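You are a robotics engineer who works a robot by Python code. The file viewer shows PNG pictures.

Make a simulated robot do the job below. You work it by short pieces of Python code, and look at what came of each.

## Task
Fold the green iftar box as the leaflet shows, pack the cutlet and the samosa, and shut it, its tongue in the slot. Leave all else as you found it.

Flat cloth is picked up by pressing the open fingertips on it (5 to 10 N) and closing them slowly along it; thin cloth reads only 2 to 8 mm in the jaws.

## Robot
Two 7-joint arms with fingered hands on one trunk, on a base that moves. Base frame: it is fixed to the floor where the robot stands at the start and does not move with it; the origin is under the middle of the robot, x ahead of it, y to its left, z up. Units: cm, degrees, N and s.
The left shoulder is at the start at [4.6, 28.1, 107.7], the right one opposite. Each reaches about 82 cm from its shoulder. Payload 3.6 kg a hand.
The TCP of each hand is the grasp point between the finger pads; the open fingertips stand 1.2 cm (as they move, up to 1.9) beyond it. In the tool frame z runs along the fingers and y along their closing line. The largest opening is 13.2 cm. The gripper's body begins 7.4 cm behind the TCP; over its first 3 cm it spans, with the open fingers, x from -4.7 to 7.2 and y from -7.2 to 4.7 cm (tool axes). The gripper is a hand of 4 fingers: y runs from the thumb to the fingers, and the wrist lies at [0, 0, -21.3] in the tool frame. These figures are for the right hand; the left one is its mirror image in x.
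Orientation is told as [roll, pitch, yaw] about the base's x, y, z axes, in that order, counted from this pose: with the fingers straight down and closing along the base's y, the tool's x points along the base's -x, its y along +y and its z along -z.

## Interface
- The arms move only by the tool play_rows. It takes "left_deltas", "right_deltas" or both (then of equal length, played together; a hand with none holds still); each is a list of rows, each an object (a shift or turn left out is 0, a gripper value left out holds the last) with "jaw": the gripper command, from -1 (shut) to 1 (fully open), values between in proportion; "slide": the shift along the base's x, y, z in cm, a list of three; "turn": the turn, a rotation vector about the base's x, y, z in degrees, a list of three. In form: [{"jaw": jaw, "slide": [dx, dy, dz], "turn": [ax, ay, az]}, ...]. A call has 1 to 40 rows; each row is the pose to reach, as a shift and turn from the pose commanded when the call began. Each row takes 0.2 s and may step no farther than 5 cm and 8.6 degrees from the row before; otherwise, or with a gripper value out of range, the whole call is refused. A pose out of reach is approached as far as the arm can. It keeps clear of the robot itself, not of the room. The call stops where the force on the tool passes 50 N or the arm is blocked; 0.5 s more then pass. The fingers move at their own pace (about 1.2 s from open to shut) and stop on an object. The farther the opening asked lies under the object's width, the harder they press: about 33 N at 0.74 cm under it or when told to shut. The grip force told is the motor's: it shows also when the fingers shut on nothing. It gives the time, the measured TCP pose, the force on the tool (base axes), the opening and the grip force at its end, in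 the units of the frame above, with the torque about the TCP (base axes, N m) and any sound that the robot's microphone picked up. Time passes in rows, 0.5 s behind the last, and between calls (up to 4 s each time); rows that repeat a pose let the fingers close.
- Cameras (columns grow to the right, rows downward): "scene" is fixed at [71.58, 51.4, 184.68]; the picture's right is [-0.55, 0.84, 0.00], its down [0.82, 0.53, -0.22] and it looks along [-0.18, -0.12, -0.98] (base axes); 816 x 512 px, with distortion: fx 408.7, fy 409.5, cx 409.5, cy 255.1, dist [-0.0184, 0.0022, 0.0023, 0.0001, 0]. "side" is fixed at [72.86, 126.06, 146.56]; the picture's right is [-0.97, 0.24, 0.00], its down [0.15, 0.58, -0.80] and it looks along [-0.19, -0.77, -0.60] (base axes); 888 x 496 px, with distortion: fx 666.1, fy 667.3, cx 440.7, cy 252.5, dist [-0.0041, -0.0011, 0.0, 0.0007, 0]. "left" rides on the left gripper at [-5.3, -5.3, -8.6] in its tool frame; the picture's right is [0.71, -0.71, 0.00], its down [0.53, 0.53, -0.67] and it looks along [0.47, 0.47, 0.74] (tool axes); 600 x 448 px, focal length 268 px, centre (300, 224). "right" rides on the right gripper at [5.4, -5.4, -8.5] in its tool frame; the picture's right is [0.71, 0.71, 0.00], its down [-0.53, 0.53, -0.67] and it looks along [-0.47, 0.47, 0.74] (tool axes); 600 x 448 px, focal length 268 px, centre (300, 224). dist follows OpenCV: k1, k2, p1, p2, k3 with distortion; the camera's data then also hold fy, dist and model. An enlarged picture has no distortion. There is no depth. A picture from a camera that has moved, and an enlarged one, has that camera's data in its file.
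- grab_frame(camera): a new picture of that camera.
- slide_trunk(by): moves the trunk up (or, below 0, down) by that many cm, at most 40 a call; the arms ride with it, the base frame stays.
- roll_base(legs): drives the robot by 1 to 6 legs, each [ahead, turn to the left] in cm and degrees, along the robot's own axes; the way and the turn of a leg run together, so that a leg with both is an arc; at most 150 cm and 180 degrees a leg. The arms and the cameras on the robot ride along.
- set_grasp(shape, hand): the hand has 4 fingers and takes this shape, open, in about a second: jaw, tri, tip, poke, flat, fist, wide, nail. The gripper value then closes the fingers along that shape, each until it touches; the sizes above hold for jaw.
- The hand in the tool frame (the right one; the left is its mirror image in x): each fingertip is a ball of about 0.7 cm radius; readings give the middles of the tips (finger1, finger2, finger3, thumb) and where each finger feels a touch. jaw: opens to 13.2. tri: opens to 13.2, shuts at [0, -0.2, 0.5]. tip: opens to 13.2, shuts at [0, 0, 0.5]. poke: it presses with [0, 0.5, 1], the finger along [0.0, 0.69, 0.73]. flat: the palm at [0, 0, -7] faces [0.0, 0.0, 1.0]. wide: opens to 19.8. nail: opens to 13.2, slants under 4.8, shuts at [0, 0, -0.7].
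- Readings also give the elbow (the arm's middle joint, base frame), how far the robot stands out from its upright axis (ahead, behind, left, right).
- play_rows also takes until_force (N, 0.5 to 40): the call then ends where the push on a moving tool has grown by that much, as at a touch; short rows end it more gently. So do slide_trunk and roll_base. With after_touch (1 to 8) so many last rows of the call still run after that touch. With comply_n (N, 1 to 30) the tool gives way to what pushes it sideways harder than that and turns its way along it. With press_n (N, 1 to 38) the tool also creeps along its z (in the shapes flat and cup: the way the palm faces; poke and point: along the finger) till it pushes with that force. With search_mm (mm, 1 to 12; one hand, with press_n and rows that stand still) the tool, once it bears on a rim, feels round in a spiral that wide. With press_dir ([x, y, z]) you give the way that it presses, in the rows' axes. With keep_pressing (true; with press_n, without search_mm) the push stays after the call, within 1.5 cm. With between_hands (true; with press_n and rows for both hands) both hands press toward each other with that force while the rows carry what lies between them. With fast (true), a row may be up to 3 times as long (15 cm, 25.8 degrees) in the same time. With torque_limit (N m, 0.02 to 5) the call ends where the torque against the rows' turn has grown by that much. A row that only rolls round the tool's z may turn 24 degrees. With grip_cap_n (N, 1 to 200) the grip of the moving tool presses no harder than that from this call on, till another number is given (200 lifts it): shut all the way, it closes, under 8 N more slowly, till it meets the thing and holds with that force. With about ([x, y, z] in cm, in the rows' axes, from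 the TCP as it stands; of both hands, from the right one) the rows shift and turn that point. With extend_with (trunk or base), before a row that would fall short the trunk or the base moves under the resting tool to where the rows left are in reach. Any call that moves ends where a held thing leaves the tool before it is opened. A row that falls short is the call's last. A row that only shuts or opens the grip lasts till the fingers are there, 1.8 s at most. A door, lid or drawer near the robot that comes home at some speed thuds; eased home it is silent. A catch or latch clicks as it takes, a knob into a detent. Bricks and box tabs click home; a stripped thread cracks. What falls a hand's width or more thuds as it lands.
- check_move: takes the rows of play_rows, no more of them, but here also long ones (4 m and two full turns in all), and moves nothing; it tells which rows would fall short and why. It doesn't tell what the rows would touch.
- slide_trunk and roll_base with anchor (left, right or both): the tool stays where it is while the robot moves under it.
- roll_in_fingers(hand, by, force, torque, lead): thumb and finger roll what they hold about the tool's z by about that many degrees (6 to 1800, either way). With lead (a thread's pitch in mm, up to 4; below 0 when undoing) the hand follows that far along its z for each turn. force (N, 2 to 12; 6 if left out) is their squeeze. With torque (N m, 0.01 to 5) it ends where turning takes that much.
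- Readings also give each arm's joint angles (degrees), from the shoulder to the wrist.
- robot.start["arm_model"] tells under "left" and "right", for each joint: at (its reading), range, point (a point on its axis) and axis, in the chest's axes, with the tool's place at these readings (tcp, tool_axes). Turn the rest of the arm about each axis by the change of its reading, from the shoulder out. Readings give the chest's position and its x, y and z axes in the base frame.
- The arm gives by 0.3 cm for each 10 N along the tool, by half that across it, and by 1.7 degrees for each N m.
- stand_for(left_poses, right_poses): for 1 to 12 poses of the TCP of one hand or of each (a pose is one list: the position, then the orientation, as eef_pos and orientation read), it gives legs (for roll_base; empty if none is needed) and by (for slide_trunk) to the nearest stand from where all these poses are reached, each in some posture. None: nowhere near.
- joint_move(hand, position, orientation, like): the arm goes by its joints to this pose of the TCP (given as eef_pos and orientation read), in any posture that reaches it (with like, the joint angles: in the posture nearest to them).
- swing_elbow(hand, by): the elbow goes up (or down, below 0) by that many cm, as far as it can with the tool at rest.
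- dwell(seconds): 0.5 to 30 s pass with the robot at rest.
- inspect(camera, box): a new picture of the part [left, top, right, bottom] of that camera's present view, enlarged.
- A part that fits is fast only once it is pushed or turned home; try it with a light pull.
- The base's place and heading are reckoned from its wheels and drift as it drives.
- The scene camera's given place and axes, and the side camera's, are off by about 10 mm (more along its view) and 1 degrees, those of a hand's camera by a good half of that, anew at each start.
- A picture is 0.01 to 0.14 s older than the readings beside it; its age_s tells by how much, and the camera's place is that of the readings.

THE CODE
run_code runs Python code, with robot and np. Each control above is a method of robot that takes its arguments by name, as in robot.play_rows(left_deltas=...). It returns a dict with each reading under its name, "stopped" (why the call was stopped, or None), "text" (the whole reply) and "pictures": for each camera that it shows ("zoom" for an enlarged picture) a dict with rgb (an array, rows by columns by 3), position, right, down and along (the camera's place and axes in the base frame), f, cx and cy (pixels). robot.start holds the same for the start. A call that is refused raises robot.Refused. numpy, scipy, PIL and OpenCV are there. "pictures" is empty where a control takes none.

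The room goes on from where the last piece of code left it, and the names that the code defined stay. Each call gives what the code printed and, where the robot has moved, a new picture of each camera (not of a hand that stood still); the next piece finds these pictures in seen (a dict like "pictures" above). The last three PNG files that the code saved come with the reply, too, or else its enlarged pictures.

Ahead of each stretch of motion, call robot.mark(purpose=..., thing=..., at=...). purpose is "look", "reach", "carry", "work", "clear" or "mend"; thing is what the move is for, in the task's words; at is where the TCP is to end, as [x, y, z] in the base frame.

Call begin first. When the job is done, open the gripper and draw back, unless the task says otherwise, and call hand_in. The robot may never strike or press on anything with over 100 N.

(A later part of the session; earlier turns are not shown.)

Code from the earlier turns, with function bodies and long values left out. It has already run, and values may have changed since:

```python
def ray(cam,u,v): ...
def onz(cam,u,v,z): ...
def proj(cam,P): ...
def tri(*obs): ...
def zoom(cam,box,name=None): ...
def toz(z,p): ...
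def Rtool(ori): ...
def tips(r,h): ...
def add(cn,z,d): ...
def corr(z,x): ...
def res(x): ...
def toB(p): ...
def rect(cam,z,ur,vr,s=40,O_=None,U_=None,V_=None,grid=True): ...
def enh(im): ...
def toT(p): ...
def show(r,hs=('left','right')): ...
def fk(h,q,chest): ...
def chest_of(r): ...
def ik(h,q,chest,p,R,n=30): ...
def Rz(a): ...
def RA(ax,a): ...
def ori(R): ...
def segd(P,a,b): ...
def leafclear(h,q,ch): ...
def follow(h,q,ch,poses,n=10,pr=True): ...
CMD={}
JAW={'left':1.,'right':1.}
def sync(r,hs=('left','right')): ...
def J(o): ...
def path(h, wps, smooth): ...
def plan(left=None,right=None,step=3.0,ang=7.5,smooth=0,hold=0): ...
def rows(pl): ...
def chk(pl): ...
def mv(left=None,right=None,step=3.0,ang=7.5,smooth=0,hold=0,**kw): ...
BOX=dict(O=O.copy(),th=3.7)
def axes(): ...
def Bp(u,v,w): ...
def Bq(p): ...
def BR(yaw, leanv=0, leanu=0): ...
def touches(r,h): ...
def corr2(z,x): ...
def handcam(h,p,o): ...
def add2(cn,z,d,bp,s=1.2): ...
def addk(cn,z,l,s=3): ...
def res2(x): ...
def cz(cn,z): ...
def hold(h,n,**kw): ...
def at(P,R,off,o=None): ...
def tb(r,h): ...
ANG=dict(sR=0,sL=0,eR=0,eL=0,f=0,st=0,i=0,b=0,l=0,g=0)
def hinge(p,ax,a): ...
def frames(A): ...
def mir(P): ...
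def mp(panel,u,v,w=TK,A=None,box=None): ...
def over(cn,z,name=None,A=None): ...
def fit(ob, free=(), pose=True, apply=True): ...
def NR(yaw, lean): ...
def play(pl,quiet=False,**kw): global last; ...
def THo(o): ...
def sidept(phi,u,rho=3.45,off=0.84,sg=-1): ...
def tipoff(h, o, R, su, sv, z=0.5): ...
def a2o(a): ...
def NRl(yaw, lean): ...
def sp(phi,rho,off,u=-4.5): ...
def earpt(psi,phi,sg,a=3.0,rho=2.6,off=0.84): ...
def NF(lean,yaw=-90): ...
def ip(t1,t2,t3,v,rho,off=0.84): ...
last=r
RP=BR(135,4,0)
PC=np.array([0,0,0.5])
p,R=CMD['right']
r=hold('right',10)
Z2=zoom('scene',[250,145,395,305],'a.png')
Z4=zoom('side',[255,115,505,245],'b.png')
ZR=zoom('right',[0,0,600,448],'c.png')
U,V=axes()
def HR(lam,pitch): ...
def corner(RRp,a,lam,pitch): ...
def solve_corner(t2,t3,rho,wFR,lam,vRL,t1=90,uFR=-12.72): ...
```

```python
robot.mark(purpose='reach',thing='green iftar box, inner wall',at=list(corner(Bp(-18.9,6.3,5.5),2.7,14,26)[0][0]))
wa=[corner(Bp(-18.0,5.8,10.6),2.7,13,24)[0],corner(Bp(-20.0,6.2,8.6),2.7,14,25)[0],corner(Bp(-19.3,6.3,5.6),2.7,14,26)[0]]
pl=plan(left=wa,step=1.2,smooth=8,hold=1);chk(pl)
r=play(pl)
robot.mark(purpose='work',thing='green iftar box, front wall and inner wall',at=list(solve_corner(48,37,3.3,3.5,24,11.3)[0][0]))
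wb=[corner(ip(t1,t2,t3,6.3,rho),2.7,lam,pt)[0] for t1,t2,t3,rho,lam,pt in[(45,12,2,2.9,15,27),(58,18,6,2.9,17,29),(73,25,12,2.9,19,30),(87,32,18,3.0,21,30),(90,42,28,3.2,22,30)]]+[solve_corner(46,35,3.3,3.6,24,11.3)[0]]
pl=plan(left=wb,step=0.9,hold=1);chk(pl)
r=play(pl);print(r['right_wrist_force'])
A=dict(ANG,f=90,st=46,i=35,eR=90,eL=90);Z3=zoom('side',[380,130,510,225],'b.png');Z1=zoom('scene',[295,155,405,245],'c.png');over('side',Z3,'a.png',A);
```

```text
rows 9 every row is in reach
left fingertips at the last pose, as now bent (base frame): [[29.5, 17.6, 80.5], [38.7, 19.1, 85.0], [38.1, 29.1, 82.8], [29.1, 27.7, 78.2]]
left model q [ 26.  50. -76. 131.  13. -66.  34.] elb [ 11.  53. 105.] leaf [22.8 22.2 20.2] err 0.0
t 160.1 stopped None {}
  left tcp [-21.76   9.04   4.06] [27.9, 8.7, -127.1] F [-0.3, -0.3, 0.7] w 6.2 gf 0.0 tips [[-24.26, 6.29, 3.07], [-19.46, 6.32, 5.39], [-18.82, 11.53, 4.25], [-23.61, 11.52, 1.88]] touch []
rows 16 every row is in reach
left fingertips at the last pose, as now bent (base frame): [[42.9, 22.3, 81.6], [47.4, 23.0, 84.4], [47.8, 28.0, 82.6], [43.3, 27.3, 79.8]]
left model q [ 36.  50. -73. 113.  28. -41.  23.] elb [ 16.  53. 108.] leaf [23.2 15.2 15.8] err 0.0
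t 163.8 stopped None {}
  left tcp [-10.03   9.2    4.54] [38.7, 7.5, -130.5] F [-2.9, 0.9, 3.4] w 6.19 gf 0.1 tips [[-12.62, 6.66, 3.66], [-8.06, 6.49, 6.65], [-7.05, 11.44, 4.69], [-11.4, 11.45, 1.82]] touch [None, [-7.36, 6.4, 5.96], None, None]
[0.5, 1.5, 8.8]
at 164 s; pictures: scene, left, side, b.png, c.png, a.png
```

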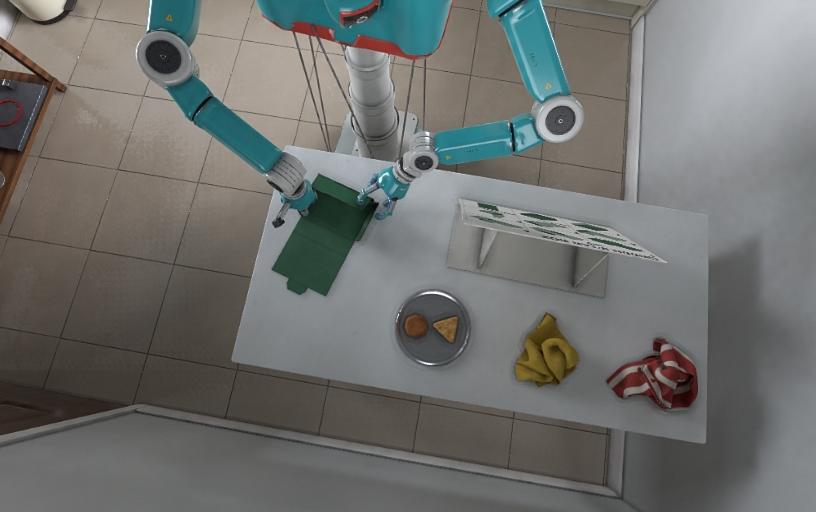

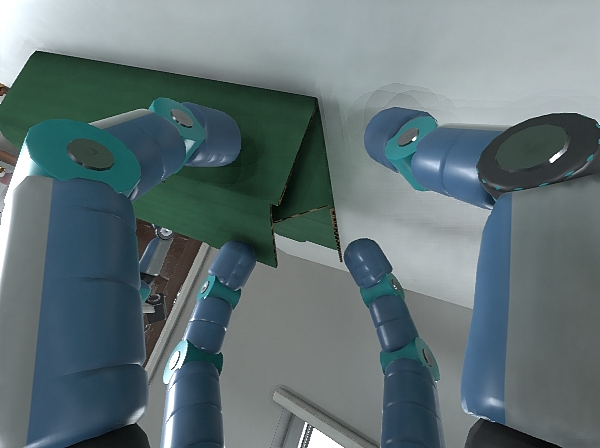

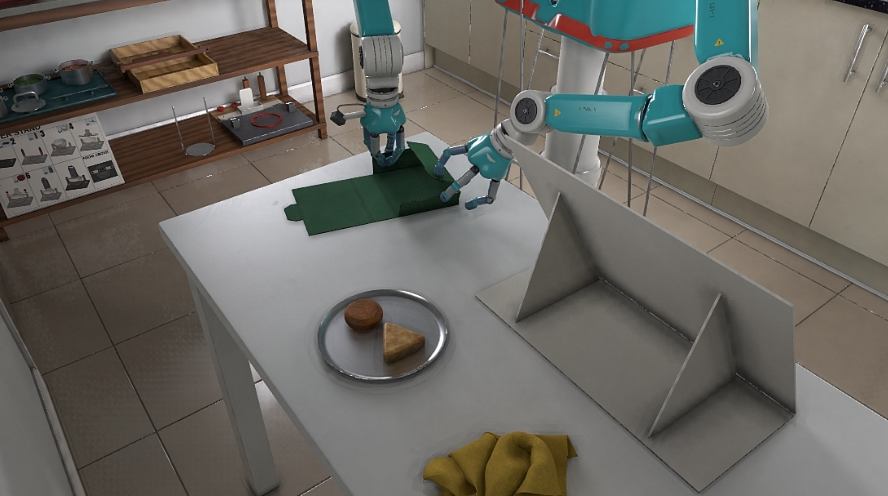

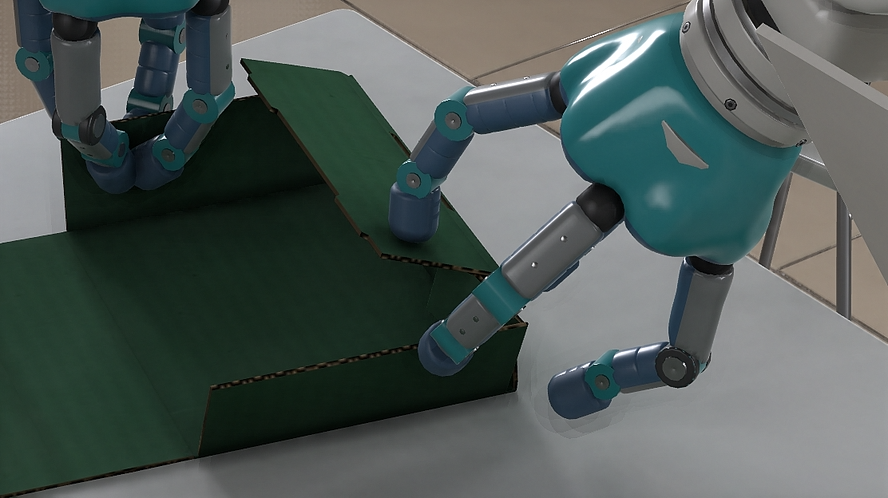

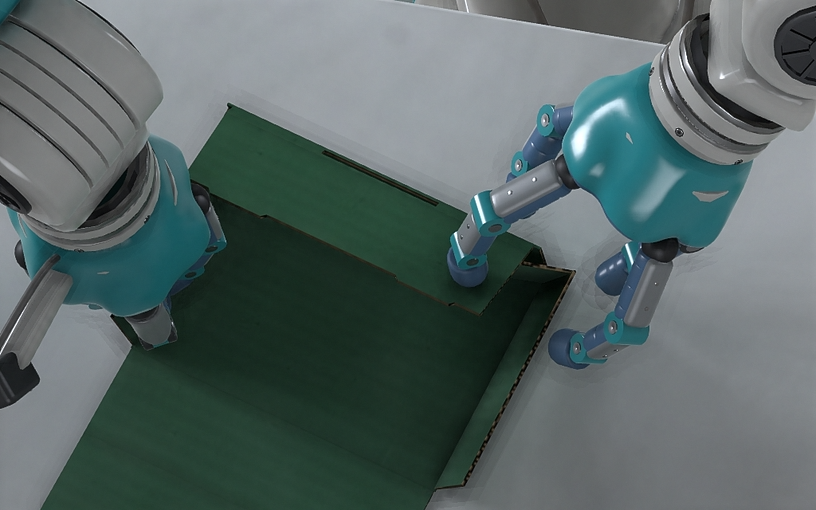

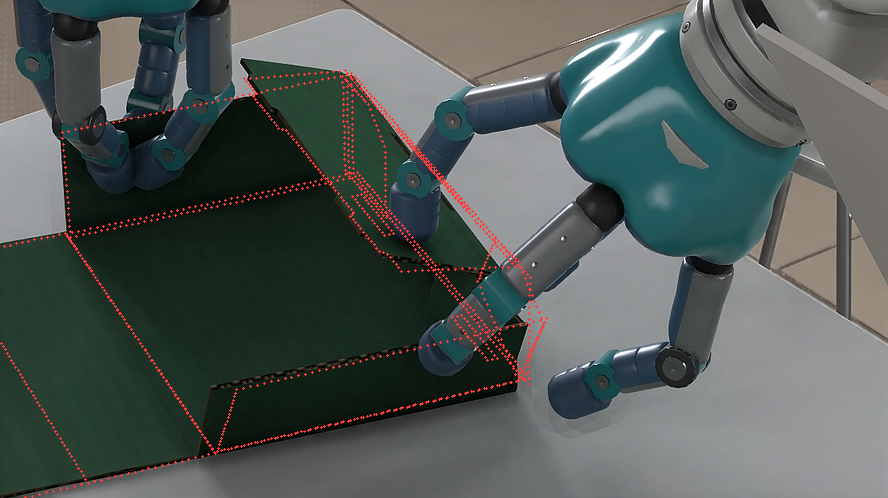

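```python
Z2=zoom('scene',[250,145,395,305],'a.png');ZL=zoom('left',[200,60,420,290],'b.png')
ANG.update(f=95,st=45,i=25)
fit([('scene',Z1,dict(iL=(481,314),sLf=(575,271),sLb=(464,486),bLb=(436,490),bRb=(132,346),tL1=(394,276))),
 ('side',Z3,dict(iR=(243,60),iL=(383,257),sLb=(211,386),sLf=(526,323),bRb=(66,231)))],free=('sL','f','st'))
print(Bq(tips(last,'left')).round(2).tolist(),Bq(tips(last,'right')).round(2).tolist());over('scene',Z1,'c.png');
```

```text
pose [56.87 17.81] 6.57 {'sL': 62.4, 'f': 93.3, 'st': 40.6} res [-0.02 -0.02 -0.04  0.01 -0.09 -0.03  0.02 -0.03 -0.01 -0.03  0.16  0.15
 -0.01  0.    0.04 -0.05 -0.01  0.1   0.03  0.05 -0.04 -0.02]
[[-13.26, 6.22, 3.66], [-8.7, 6.23, 6.65], [-7.89, 11.22, 4.69], [-12.25, 11.06, 1.82]] [[-1.94, -8.56, 2.81], [-2.86, -8.52, 2.87], [-2.9, -7.57, 2.77], [-2.02, -7.54, 2.81]]
at 164 s; pictures: a.png, b.png, c.png
```

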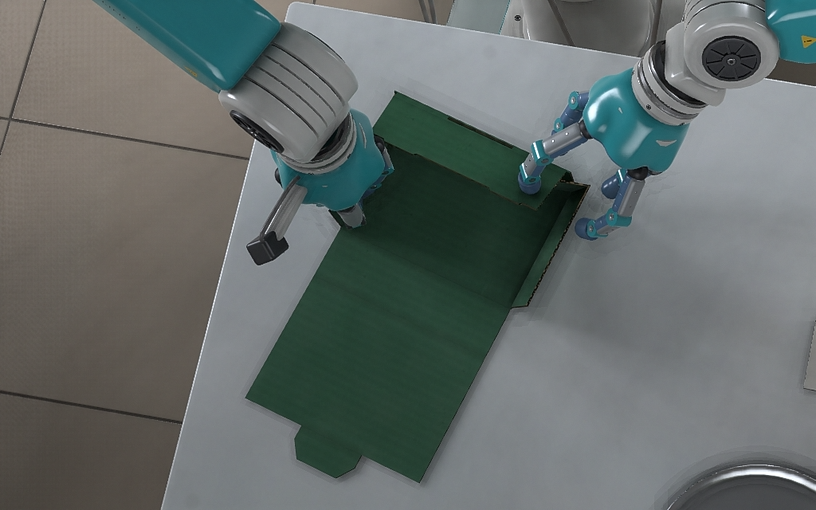

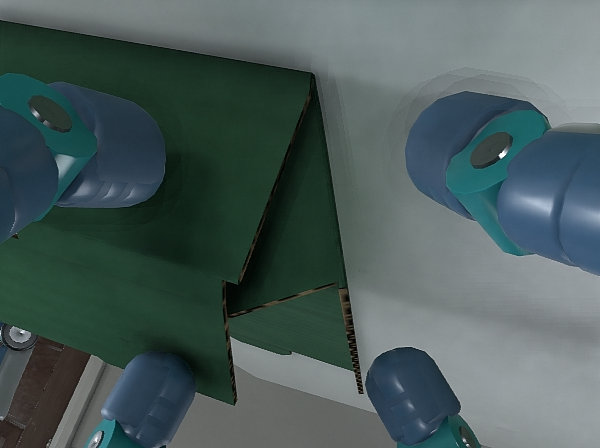

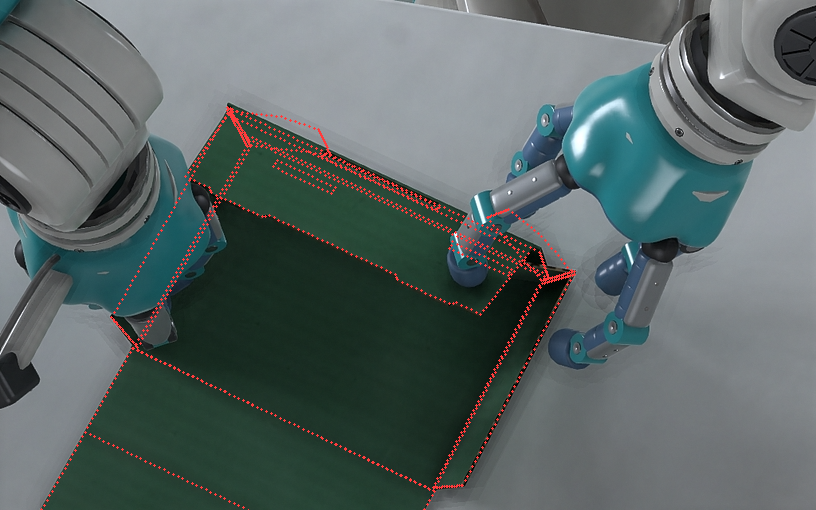

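```python
U,V=axes()
robot.mark(purpose='work',thing='green iftar box, left side wall upright',at=list(corner(Bp(-8.8,3.8,6.7),3.0,32,24)[0][0]))
sync(last,('left',))
wc=[corner(Bp(-8.85,6.2,6.8),3.0,32,24),corner(Bp(-8.85,5.0,6.8),3.0,32,24),corner(Bp(-8.8,3.8,6.7),3.0,31,24)]
for c in wc: print(c[1].round(1).tolist())
pl=plan(left=[c[0] for c in wc],step=0.45,ang=3,hold=2);chk(pl)
r=play(pl);print(r['right_wrist_force'])
Z3=zoom('side',[380,130,510,225],'b.png');Z1=zoom('scene',[295,155,405,245],'c.png');ZL=zoom('left',[170,40,430,290],'a.png')
```

```text
[[-14.3, 6.2, 4.4], [-8.8, 6.2, 6.8], [-7.6, 11.3, 3.9], [-13.0, 11.3, 1.5]]
[[-14.3, 5.0, 4.4], [-8.8, 5.0, 6.8], [-7.6, 10.1, 3.9], [-13.0, 10.1, 1.5]]
[[-14.3, 3.8, 4.3], [-8.8, 3.8, 6.7], [-7.5, 8.9, 3.9], [-13.0, 8.9, 1.4]]
rows 12 every row is in reach
left fingertips at the last pose, as now bent (base frame): [[42.6, 20.3, 82.2], [47.4, 20.7, 84.4], [47.9, 25.4, 81.8], [43.1, 24.9, 79.7]]
left model q [ 45.  50. -80. 107.  49. -31.  13.] elb [ 19.  53. 111.] leaf [22.  11.8 12.3] err 0.02
t 166.7 stopped None {'left_mean force': [-0.9, 0.72, 1.35], 'right_mean force': [0.09, 0.72, 9.78]}
  left tcp [-11.14   6.61   4.44] [38.3, -2.8, -136.2] F [-1.4, 0.2, 1.3] w 7.08 gf 0.0 tips [[-14.34, 3.84, 4.22], [-8.84, 3.83, 6.7], [-7.63, 8.83, 3.92], [-13.09, 8.88, 1.45]] touch [None, [-8.19, 3.56, 6.09], [-7.54, 8.24, 3.91], None]
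[-0.5, 1.3, 9.9]
at 167 s; pictures: scene, left, side, b.png, c.png, a.png
```

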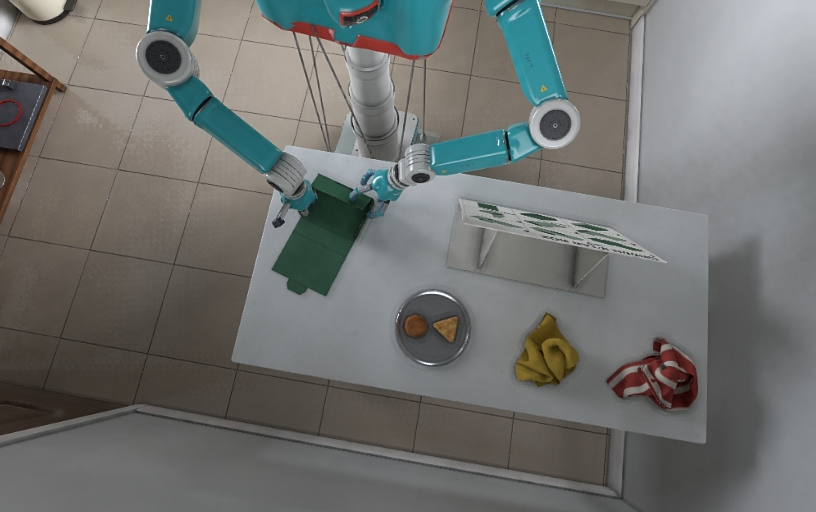

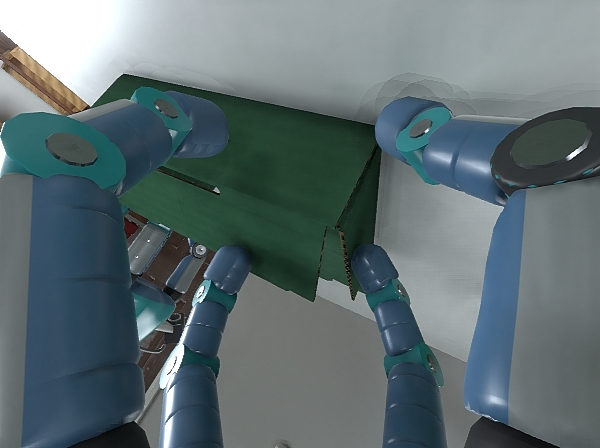

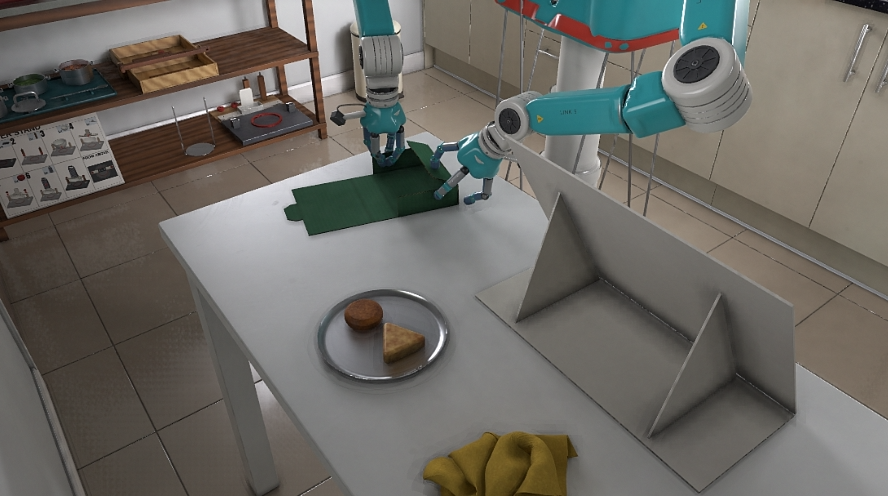

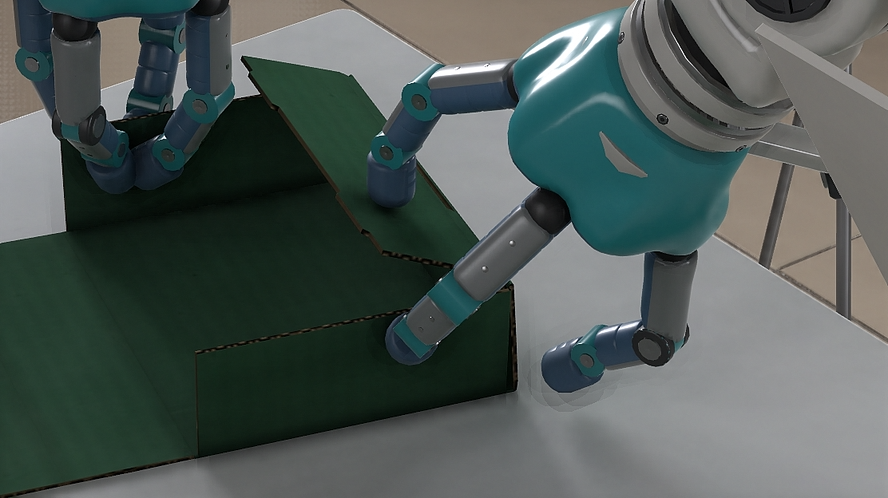

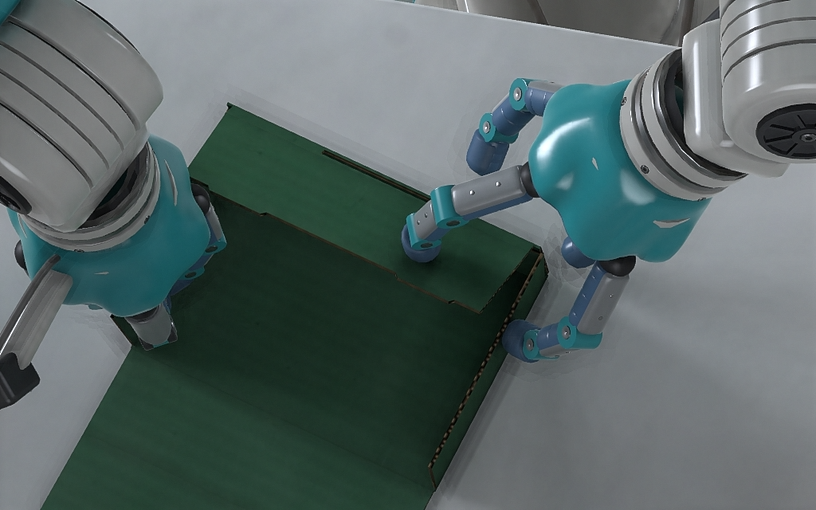

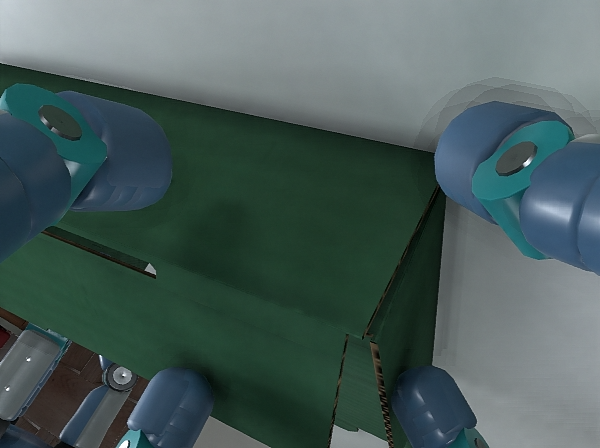

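```python
fit([('scene',Z1,dict(iL=(481,312),sLf=(538,251),sLb=(428,466),bLb=(436,490),bRb=(132,346),tL1=(395,274),sRb=(113,316))),
 ('side',Z3,dict(iR=(243,57),iL=(383,252),sLb=(196,351),sLf=(509,287),bRb=(66,231),sRb=(63,140)))],free=('sL','sR','f','st'))
print(Bq(tips(last,'left')).round(2).tolist(),Bq(tips(last,'right')).round(2).tolist())
ZR=zoom('right',[200,230,400,380],'a.png');over('right',ZR,'b.png',dict(ANG,eR=90));Z5=zoom('side',[395,133,445,173],'c.png')
```

```text
pose [56.84 17.79] 6.68 {'sL': 86.0, 'sR': 90.0, 'f': 94.1, 'st': 38.0} res [-0.04 -0.01  0.06  0.   -0.05 -0.01  0.03 -0.08 -0.02 -0.04  0.09  0.16
  0.04  0.06 -0.01 -0.02  0.07 -0.02 -0.02 -0.   -0.01  0.02 -0.03 -0.03
 -0.04 -0.3 ]
[[-14.31, 3.88, 4.22], [-8.81, 3.86, 6.7], [-7.58, 8.86, 3.92], [-13.05, 8.92, 1.45]] [[-1.92, -8.56, 2.81], [-2.84, -8.52, 2.87], [-2.88, -7.56, 2.77], [-1.99, -7.53, 2.8]]
at 167 s; pictures: a.png, b.png, c.png
```

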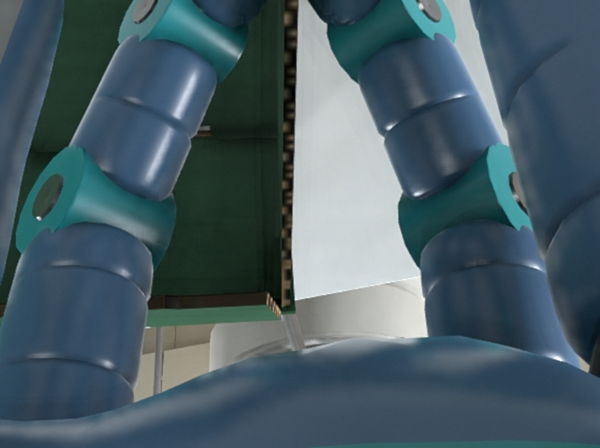

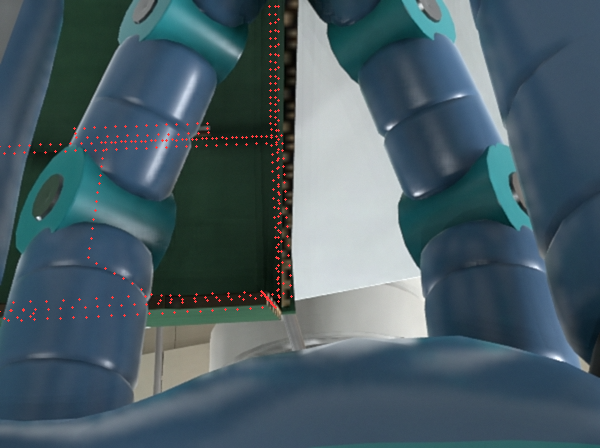

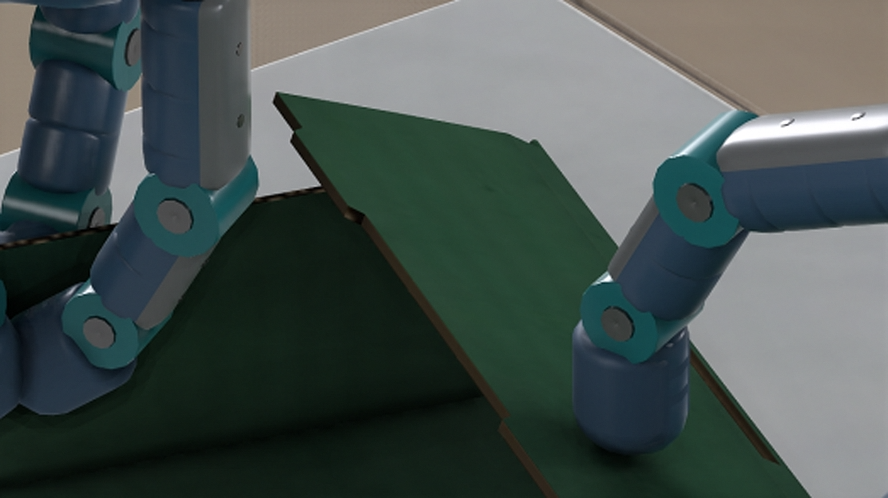

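```python
U,V=axes()
wd=[solve_corner(t2,t3,rho,wFR,lam,vRL,t1=t1,uFR=uFR) for t1,t2,t3,rho,wFR,lam,vRL,uFR in[(92,46,34,2.8,3.9,27,8.7,-13.2),(91,58,47,2.75,3.4,18,8.68,-12.7),(90,70,60,2.65,3.0,8,8.68,-12.62),(90,77,68,2.55,2.8,3,8.68,-12.6)]]
for c in wd: print(c[2:],c[1].round(1).tolist())
robot.mark(purpose='work',thing='green iftar box, inner wall',at=list(wd[-1][0][0]))
pl=plan(left=[c[0] for c in wd],step=0.4,ang=3,hold=2);chk(pl)
r=play(pl,grip_cap_n=15);print(r['right_wrist_force'])
Z3=zoom('side',[380,130,510,225],'b.png');Z1=zoom('scene',[295,155,405,245],'c.png');ZR=zoom('right',[0,150,400,448],'a.png')
```

```text
(np.float64(2.61), 26) [[-13.2, 4.0, 3.9], [-8.5, 4.0, 6.2], [-7.5, 8.7, 4.1], [-12.1, 8.7, 1.8]]
(np.float64(2.33), 19) [[-12.7, 4.2, 3.4], [-8.3, 4.2, 4.9], [-7.8, 8.7, 3.6], [-12.2, 8.7, 2.0]]
(np.float64(2.03), 10) [[-12.6, 4.7, 3.0], [-8.6, 4.7, 3.7], [-8.5, 8.7, 3.1], [-12.5, 8.7, 2.4]]
(np.float64(1.8), 4) [[-12.6, 5.1, 2.8], [-9.0, 5.1, 3.1], [-9.0, 8.7, 2.9], [-12.6, 8.7, 2.6]]
rows 15 every row is in reach
left fingertips at the last pose, as now bent (base frame): [[42.7, 20.0, 80.7], [48.6, 20.8, 81.2], [47.9, 26.6, 80.9], [42.0, 25.9, 80.4]]
left model q [ 57.  34. -82.  98.  59. -71.  22.] elb [ 28.  47. 111.] leaf [17.7 13.9 15.4] err 0.0
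t 170.3 stopped None {'left_mean force': [2.19, -0.59, 2.99], 'right_mean force': [-0.27, 0.92, 9.92]}
  left tcp [-10.81   6.84   3.43] [4.9, 1.3, -128.2] F [2.9, -0.6, 2.6] w 4.43 gf 4.5 tips [[-12.46, 5.23, 3.07], [-8.86, 5.08, 3.26], [-9.07, 8.54, 3.2], [-12.67, 8.68, 2.81]] touch [None, [-9.2, 4.71, 2.54], None, None]
[-0.7, 0.3, 10.3]
at 171 s; pictures: scene, left, side, b.png, c.png, a.png
```

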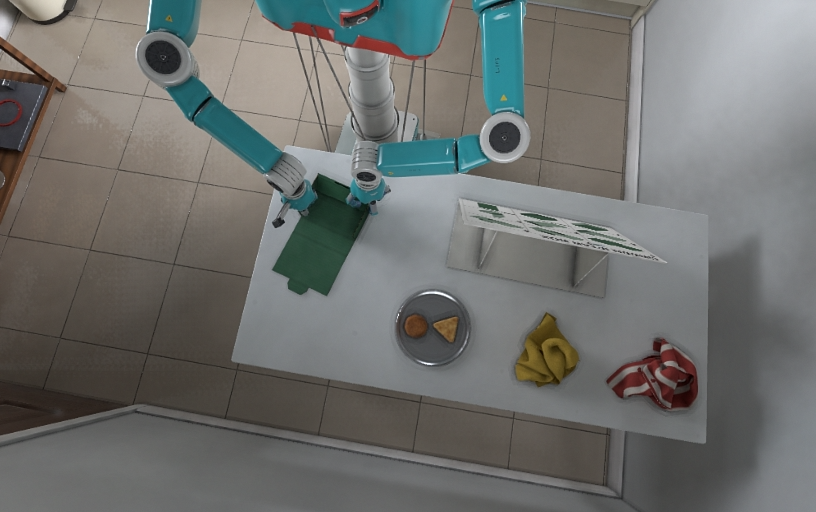

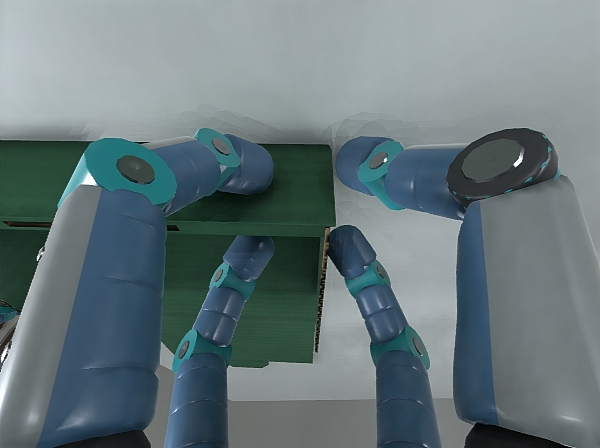

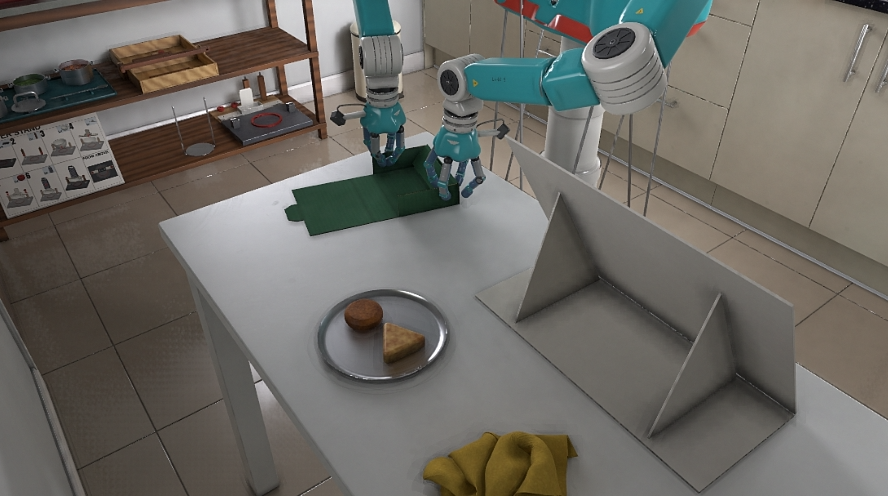

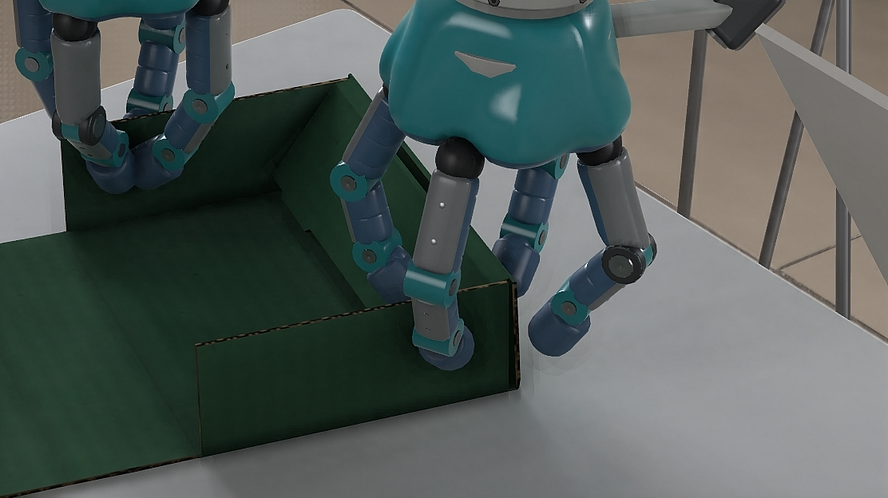

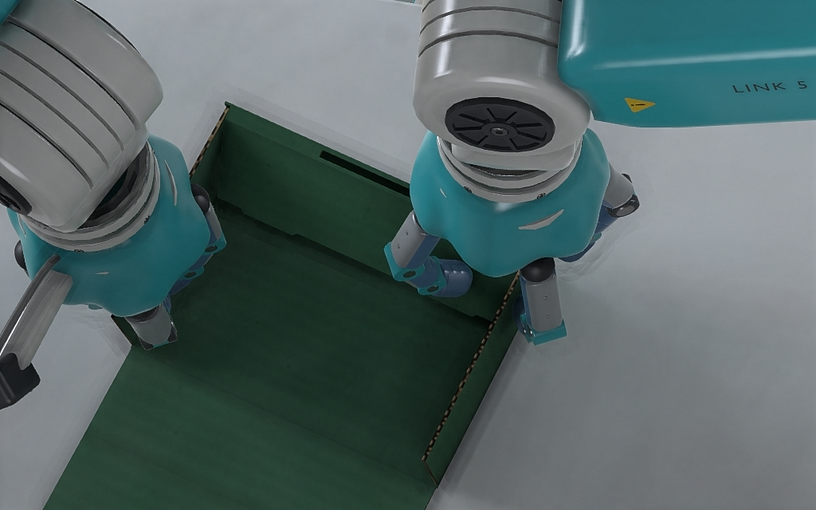

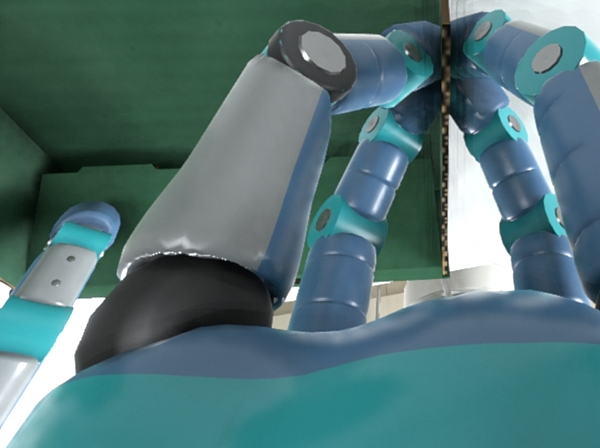

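```python
print(ANG, BOX)
zoom('scene',[295,155,405,245],'a.png')
zoom('side',[380,130,510,225],'b.png')
```

```text
{'sR': np.float64(90.04121104443828), 'sL': np.float64(85.99265601515214), 'eR': np.float64(71.6011442338189), 'eL': np.float64(72.60453981954021), 'f': np.float64(94.14369049632042), 'st': np.float64(37.95903718630642), 'i': 25, 'b': 0, 'l': 0, 'g': 0} {'O': array([56.83992496, 17.7906724 ,  0.        ]), 'th': np.float64(6.676438230475182)}
at 174 s; pictures: a.png, b.png
```

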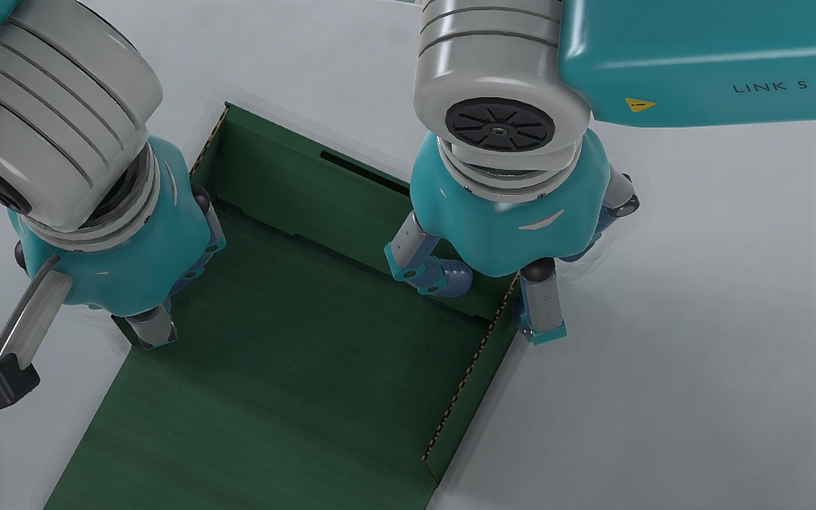

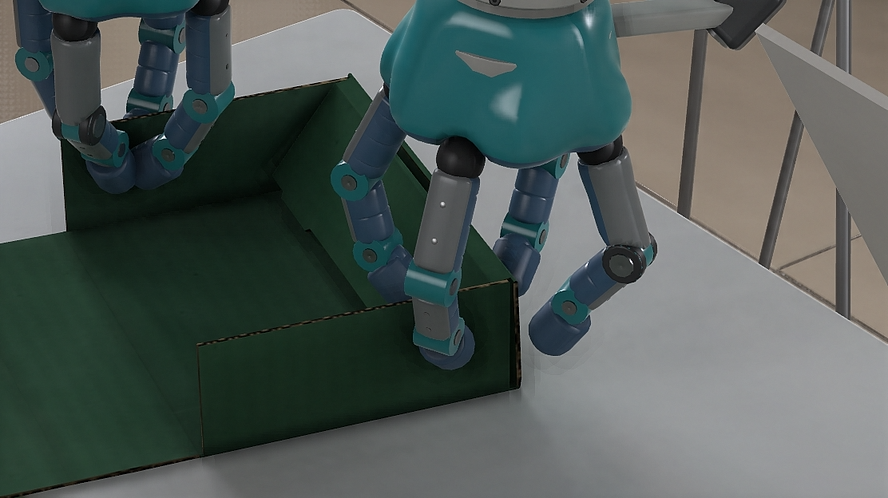

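```python
for a in [(75,65,2.5,3.0,0,8.6),(82,75,2.45,2.6,0,8.68),(88,86,2.3,2.4,0,8.68),(90,90,2.3,2.4,0,8.68)]:
    (p,R,o),T,aa,pp=solve_corner(*a,t1=90,uFR=-12.6)
    print(a,Bq(p).round(2),round(o,2),aa,pp,T.round(2).tolist())
print(Bq(CMD['left'][0]), JAW)
print(last['text'])
```

```text
(75, 65, 2.5, 3.0, 0, 8.6) [-10.8    6.75   3.66] 3.89 1.85 5 [[-12.6, 4.9, 3.0], [-8.91, 4.9, 3.33], [-8.91, 8.6, 3.33], [-12.6, 8.6, 3.0]]
(82, 75, 2.45, 2.6, 0, 8.68) [-11.02   7.09   3.15] 3.16 1.59 2 [[-12.6, 5.5, 2.6], [-9.42, 5.5, 2.69], [-9.42, 8.68, 2.69], [-12.6, 8.68, 2.6]]
(88, 86, 2.3, 2.4, 0, 8.68) [-11.32   7.41   2.87] 2.25 1.27 -1 [[-12.6, 6.14, 2.4], [-10.06, 6.14, 2.35], [-10.06, 8.68, 2.35], [-12.6, 8.68, 2.4]]
(90, 90, 2.3, 2.4, 0, 8.68) [-11.41   7.53   2.81] 1.92 1.15 -4 [[-12.6, 6.37, 2.4], [-10.3, 6.37, 2.22], [-10.3, 8.68, 2.22], [-12.6, 8.68, 2.4]]
[-10.84720189   6.85470599   3.356133  ] {'left': np.float64(-0.43103165268451704), 'right': -1.0}
clock: 170.3
left_eef_pos: [45.31, 23.33, 81.4]
left_orientation: [4.9, 1.3, -128.2]
left_wrist_force: [2.9, -0.6, 2.6]
left_mean force: [2.19, -0.59, 2.99]
left_moment: [-0.05, -0.08, 0.05]
left_width: 4.43
left_gripper_force: 4.5
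left_shape: jaw
left_fingertips: [[-2.31, -0.06, 0.3], [0.12, 2.6, 0.4], [2.42, 0.01, 0.29], [-0.03, -2.66, 0.39]]
left_touch: [-, [-0.4, 2.56, 1.1], -, -]
left_joint angles: [57.4, 34.3, -81.8, 98.1, 59.0, -71.1, 23.1]
left_elbow: [27.96, 46.84, 111.41]
right_eef_pos: [55.38, 9.59, 81.19]
right_orientation: [2.3, 2.5, 143.2]
right_wrist_force: [-0.7, 0.3, 10.3]
right_mean force: [-0.27, 0.92, 9.92]
right_still pressing with: 10
right_moment: [-0.01, -0.01, -0.12]
right_width: 0.26
right_gripper_force: 20.4
right_shape: jaw
right_fingertips: [[0.73, 0.07, 0.45], [0.04, 0.68, 0.38], [-0.65, 0.01, 0.42], [-0.03, -0.62, 0.39]]
right_touch: [[0.31, -0.2, 0.65], [-0.12, 0.32, 0.39], [-0.39, 0.25, 0.73], [0.1, -0.22, 0.42]]
right_joint angles: [73.8, 15.7, -95.0, 68.8, 80.8, -67.0, -144.6]
right_elbow: [51.2, -14.75, 115.97]
left joints allow a turn about the tool's z of: [210.0, -200.0]
trunk travel left (down, up): [-52.0, 15.6]
robot x, y, heading: [11.06, 0.85, 17.4]
stands out: [55.6, 26.1, 45.3, 35.2]
chest position: [11.15, 0.78, 124.28]
chest axes: [[0.9542, 0.2991, -0.0076], [-0.2992, 0.9542, 0.0], [0.0072, 0.0023, 1.0]]
at 174 s; pictures: none, as the robot has not moved
```

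```python
robot.mark(purpose='work',thing='inner wall of the iftar box',at=[float(x) for x in Bp(-11.3,7.4,2.9).round(1)])
w=[solve_corner(*a,t1=90,uFR=-12.6)[0] for a in [(82,75,2.45,2.6,0,8.68),(88,86,2.3,2.4,0,8.68)]]
r=mv(left=w,step=0.3,ang=3,hold=3,grip_cap_n=15)
zoom('scene',[295,155,405,245],'a.png')
zoom('side',[380,130,510,225],'b.png')
```

```text
t 175.7 stopped None {'left_mean force': [1.23, -0.45, 1.36], 'right_mean force': [-0.86, 0.51, 9.91]}
  left tcp [-11.26   7.39   2.8 ] [-0.7, -1.0, -128.1] F [1.3, -0.9, 2.2] w 4.44 gf 5.0 tips [[-12.93, 5.79, 2.54], [-9.34, 5.64, 2.37], [-9.55, 9.1, 2.47], [-13.17, 9.24, 2.44]] touch [[-12.3, 5.76, 2.56], [-9.76, 5.32, 1.62], None, None]
at 176 s; pictures: scene, left, side, a.png, b.png
```

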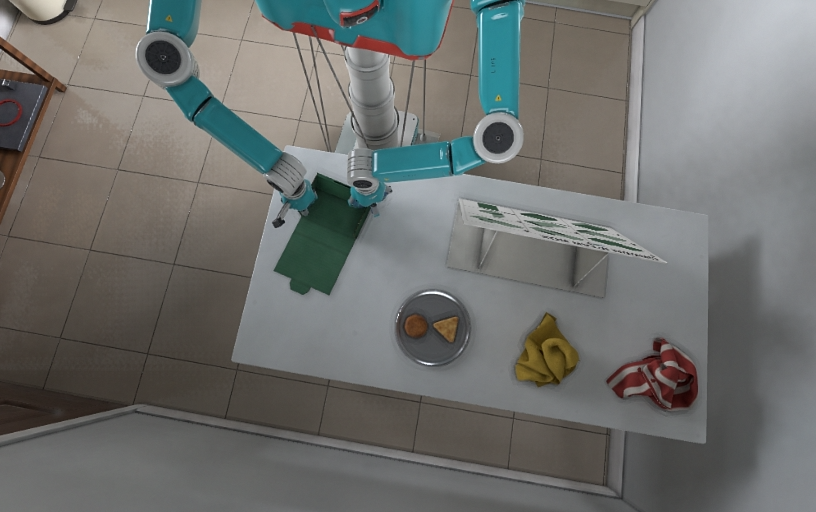

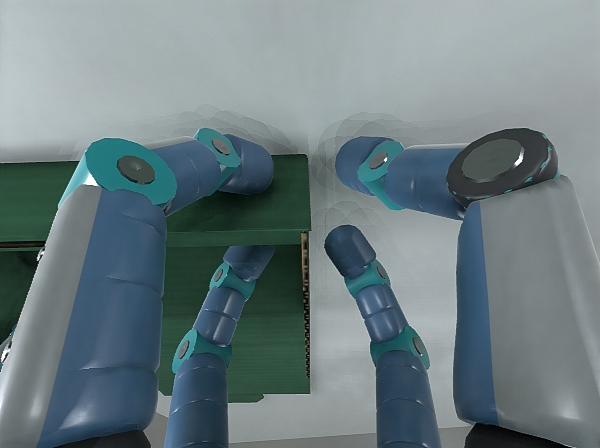

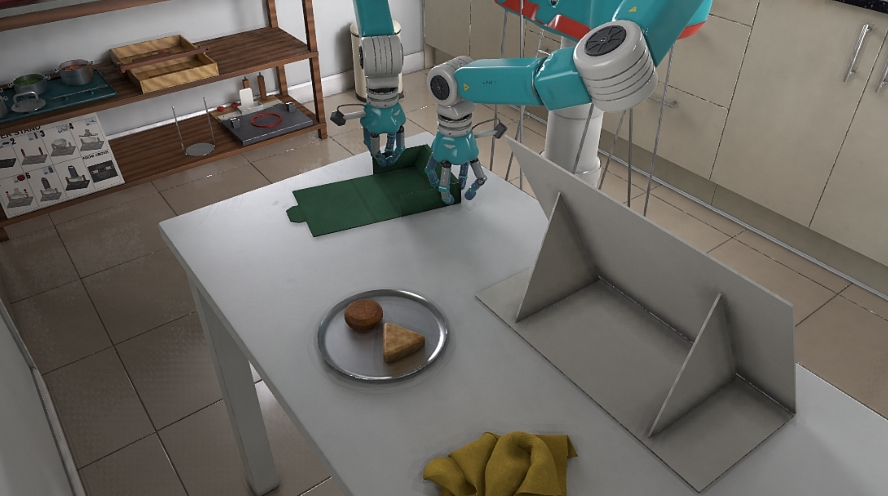

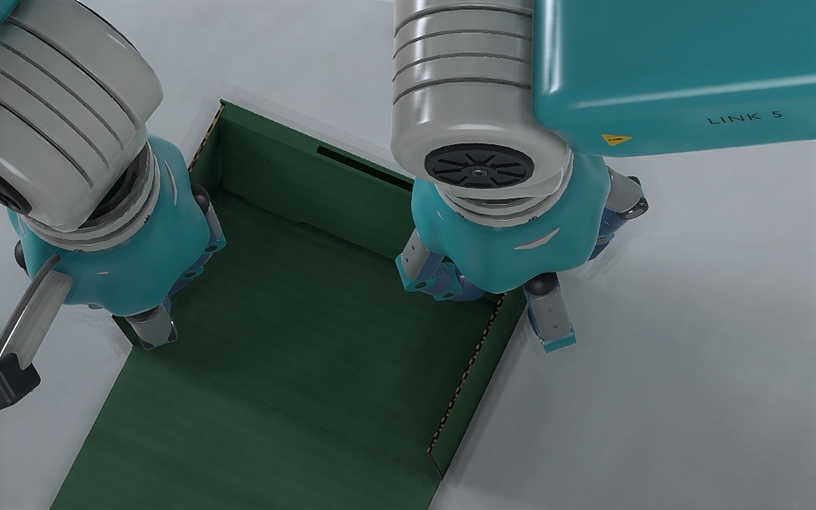

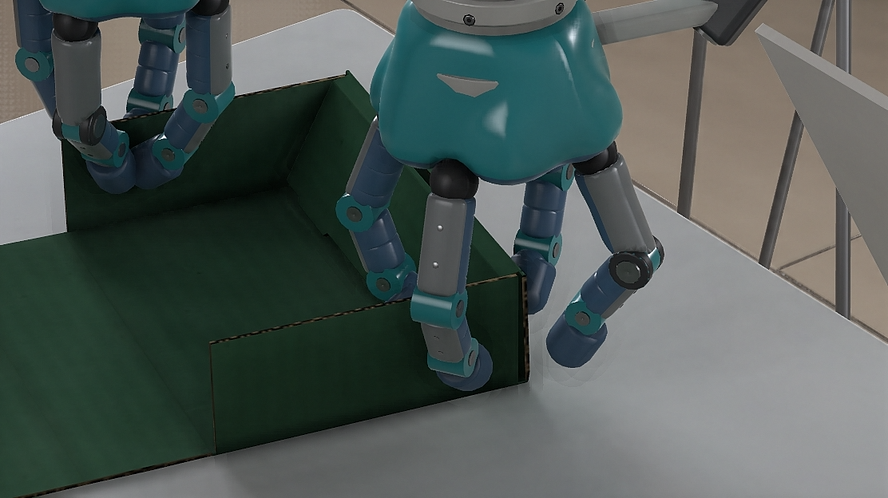

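```python
zoom('scene',[305,165,385,235],'a.png')
zoom('side',[380,135,480,215],'b.png')
g=robot.grab_frame(camera='right')
from PIL import Image
pic=g['pictures']['right'];Image.fromarray(pic['rgb']).resize((1200,896),Image.LANCZOS).save('c.png')
print(last['text'])
```

```text
clock: 175.7
left_eef_pos: [44.8, 23.82, 80.77]
left_orientation: [-0.7, -1.0, -128.1]
left_wrist_force: [1.3, -0.9, 2.2]
left_mean force: [1.23, -0.45, 1.36]
left_moment: [0.0, -0.02, 0.02]
left_width: 4.44
left_gripper_force: 5.0
left_shape: jaw
left_fingertips: [[-2.31, -0.06, 0.3], [0.12, 2.6, 0.4], [2.42, 0.01, 0.29], [-0.03, -2.66, 0.39]]
left_touch: [[-1.89, 0.41, 0.27], [-0.39, 2.54, 1.16], -, -]
left_joint angles: [58.4, 32.2, -82.0, 93.5, 64.6, -74.4, 19.7]
left_elbow: [28.35, 46.09, 111.32]
right_eef_pos: [55.37, 9.56, 81.18]
right_orientation: [2.4, 2.6, 143.4]
right_wrist_force: [-0.5, -0.2, 9.7]
right_mean force: [-0.86, 0.51, 9.91]
right_still pressing with: 10
right_moment: [-0.02, -0.01, 0.01]
right_width: 0.26
right_gripper_force: 20.0
right_shape: jaw
right_fingertips: [[0.5, -0.02, 0.56], [0.04, 0.68, 0.38], [-0.65, 0.01, 0.42], [-0.03, -0.62, 0.39]]
right_touch: [[0.38, -0.18, 0.49], [-0.2, 0.35, 0.46], [-0.4, 0.26, 0.74], [0.15, -0.36, 0.43]]
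right_joint angles: [73.8, 15.7, -95.1, 68.8, 80.8, -67.1, -144.8]
right_elbow: [51.2, -14.75, 115.97]
left joints allow a turn about the tool's z of: [200.0, -200.0]
trunk travel left (down, up): [-52.0, 15.6]
robot x, y, heading: [11.06, 0.85, 17.4]
stands out: [55.6, 26.1, 44.2, 35.2]
chest position: [11.15, 0.78, 124.28]
chest axes: [[0.9542, 0.2991, -0.0076], [-0.2992, 0.9542, 0.0], [0.0073, 0.0023, 1.0]]
at 179 s; pictures: a.png, b.png, c.png
```

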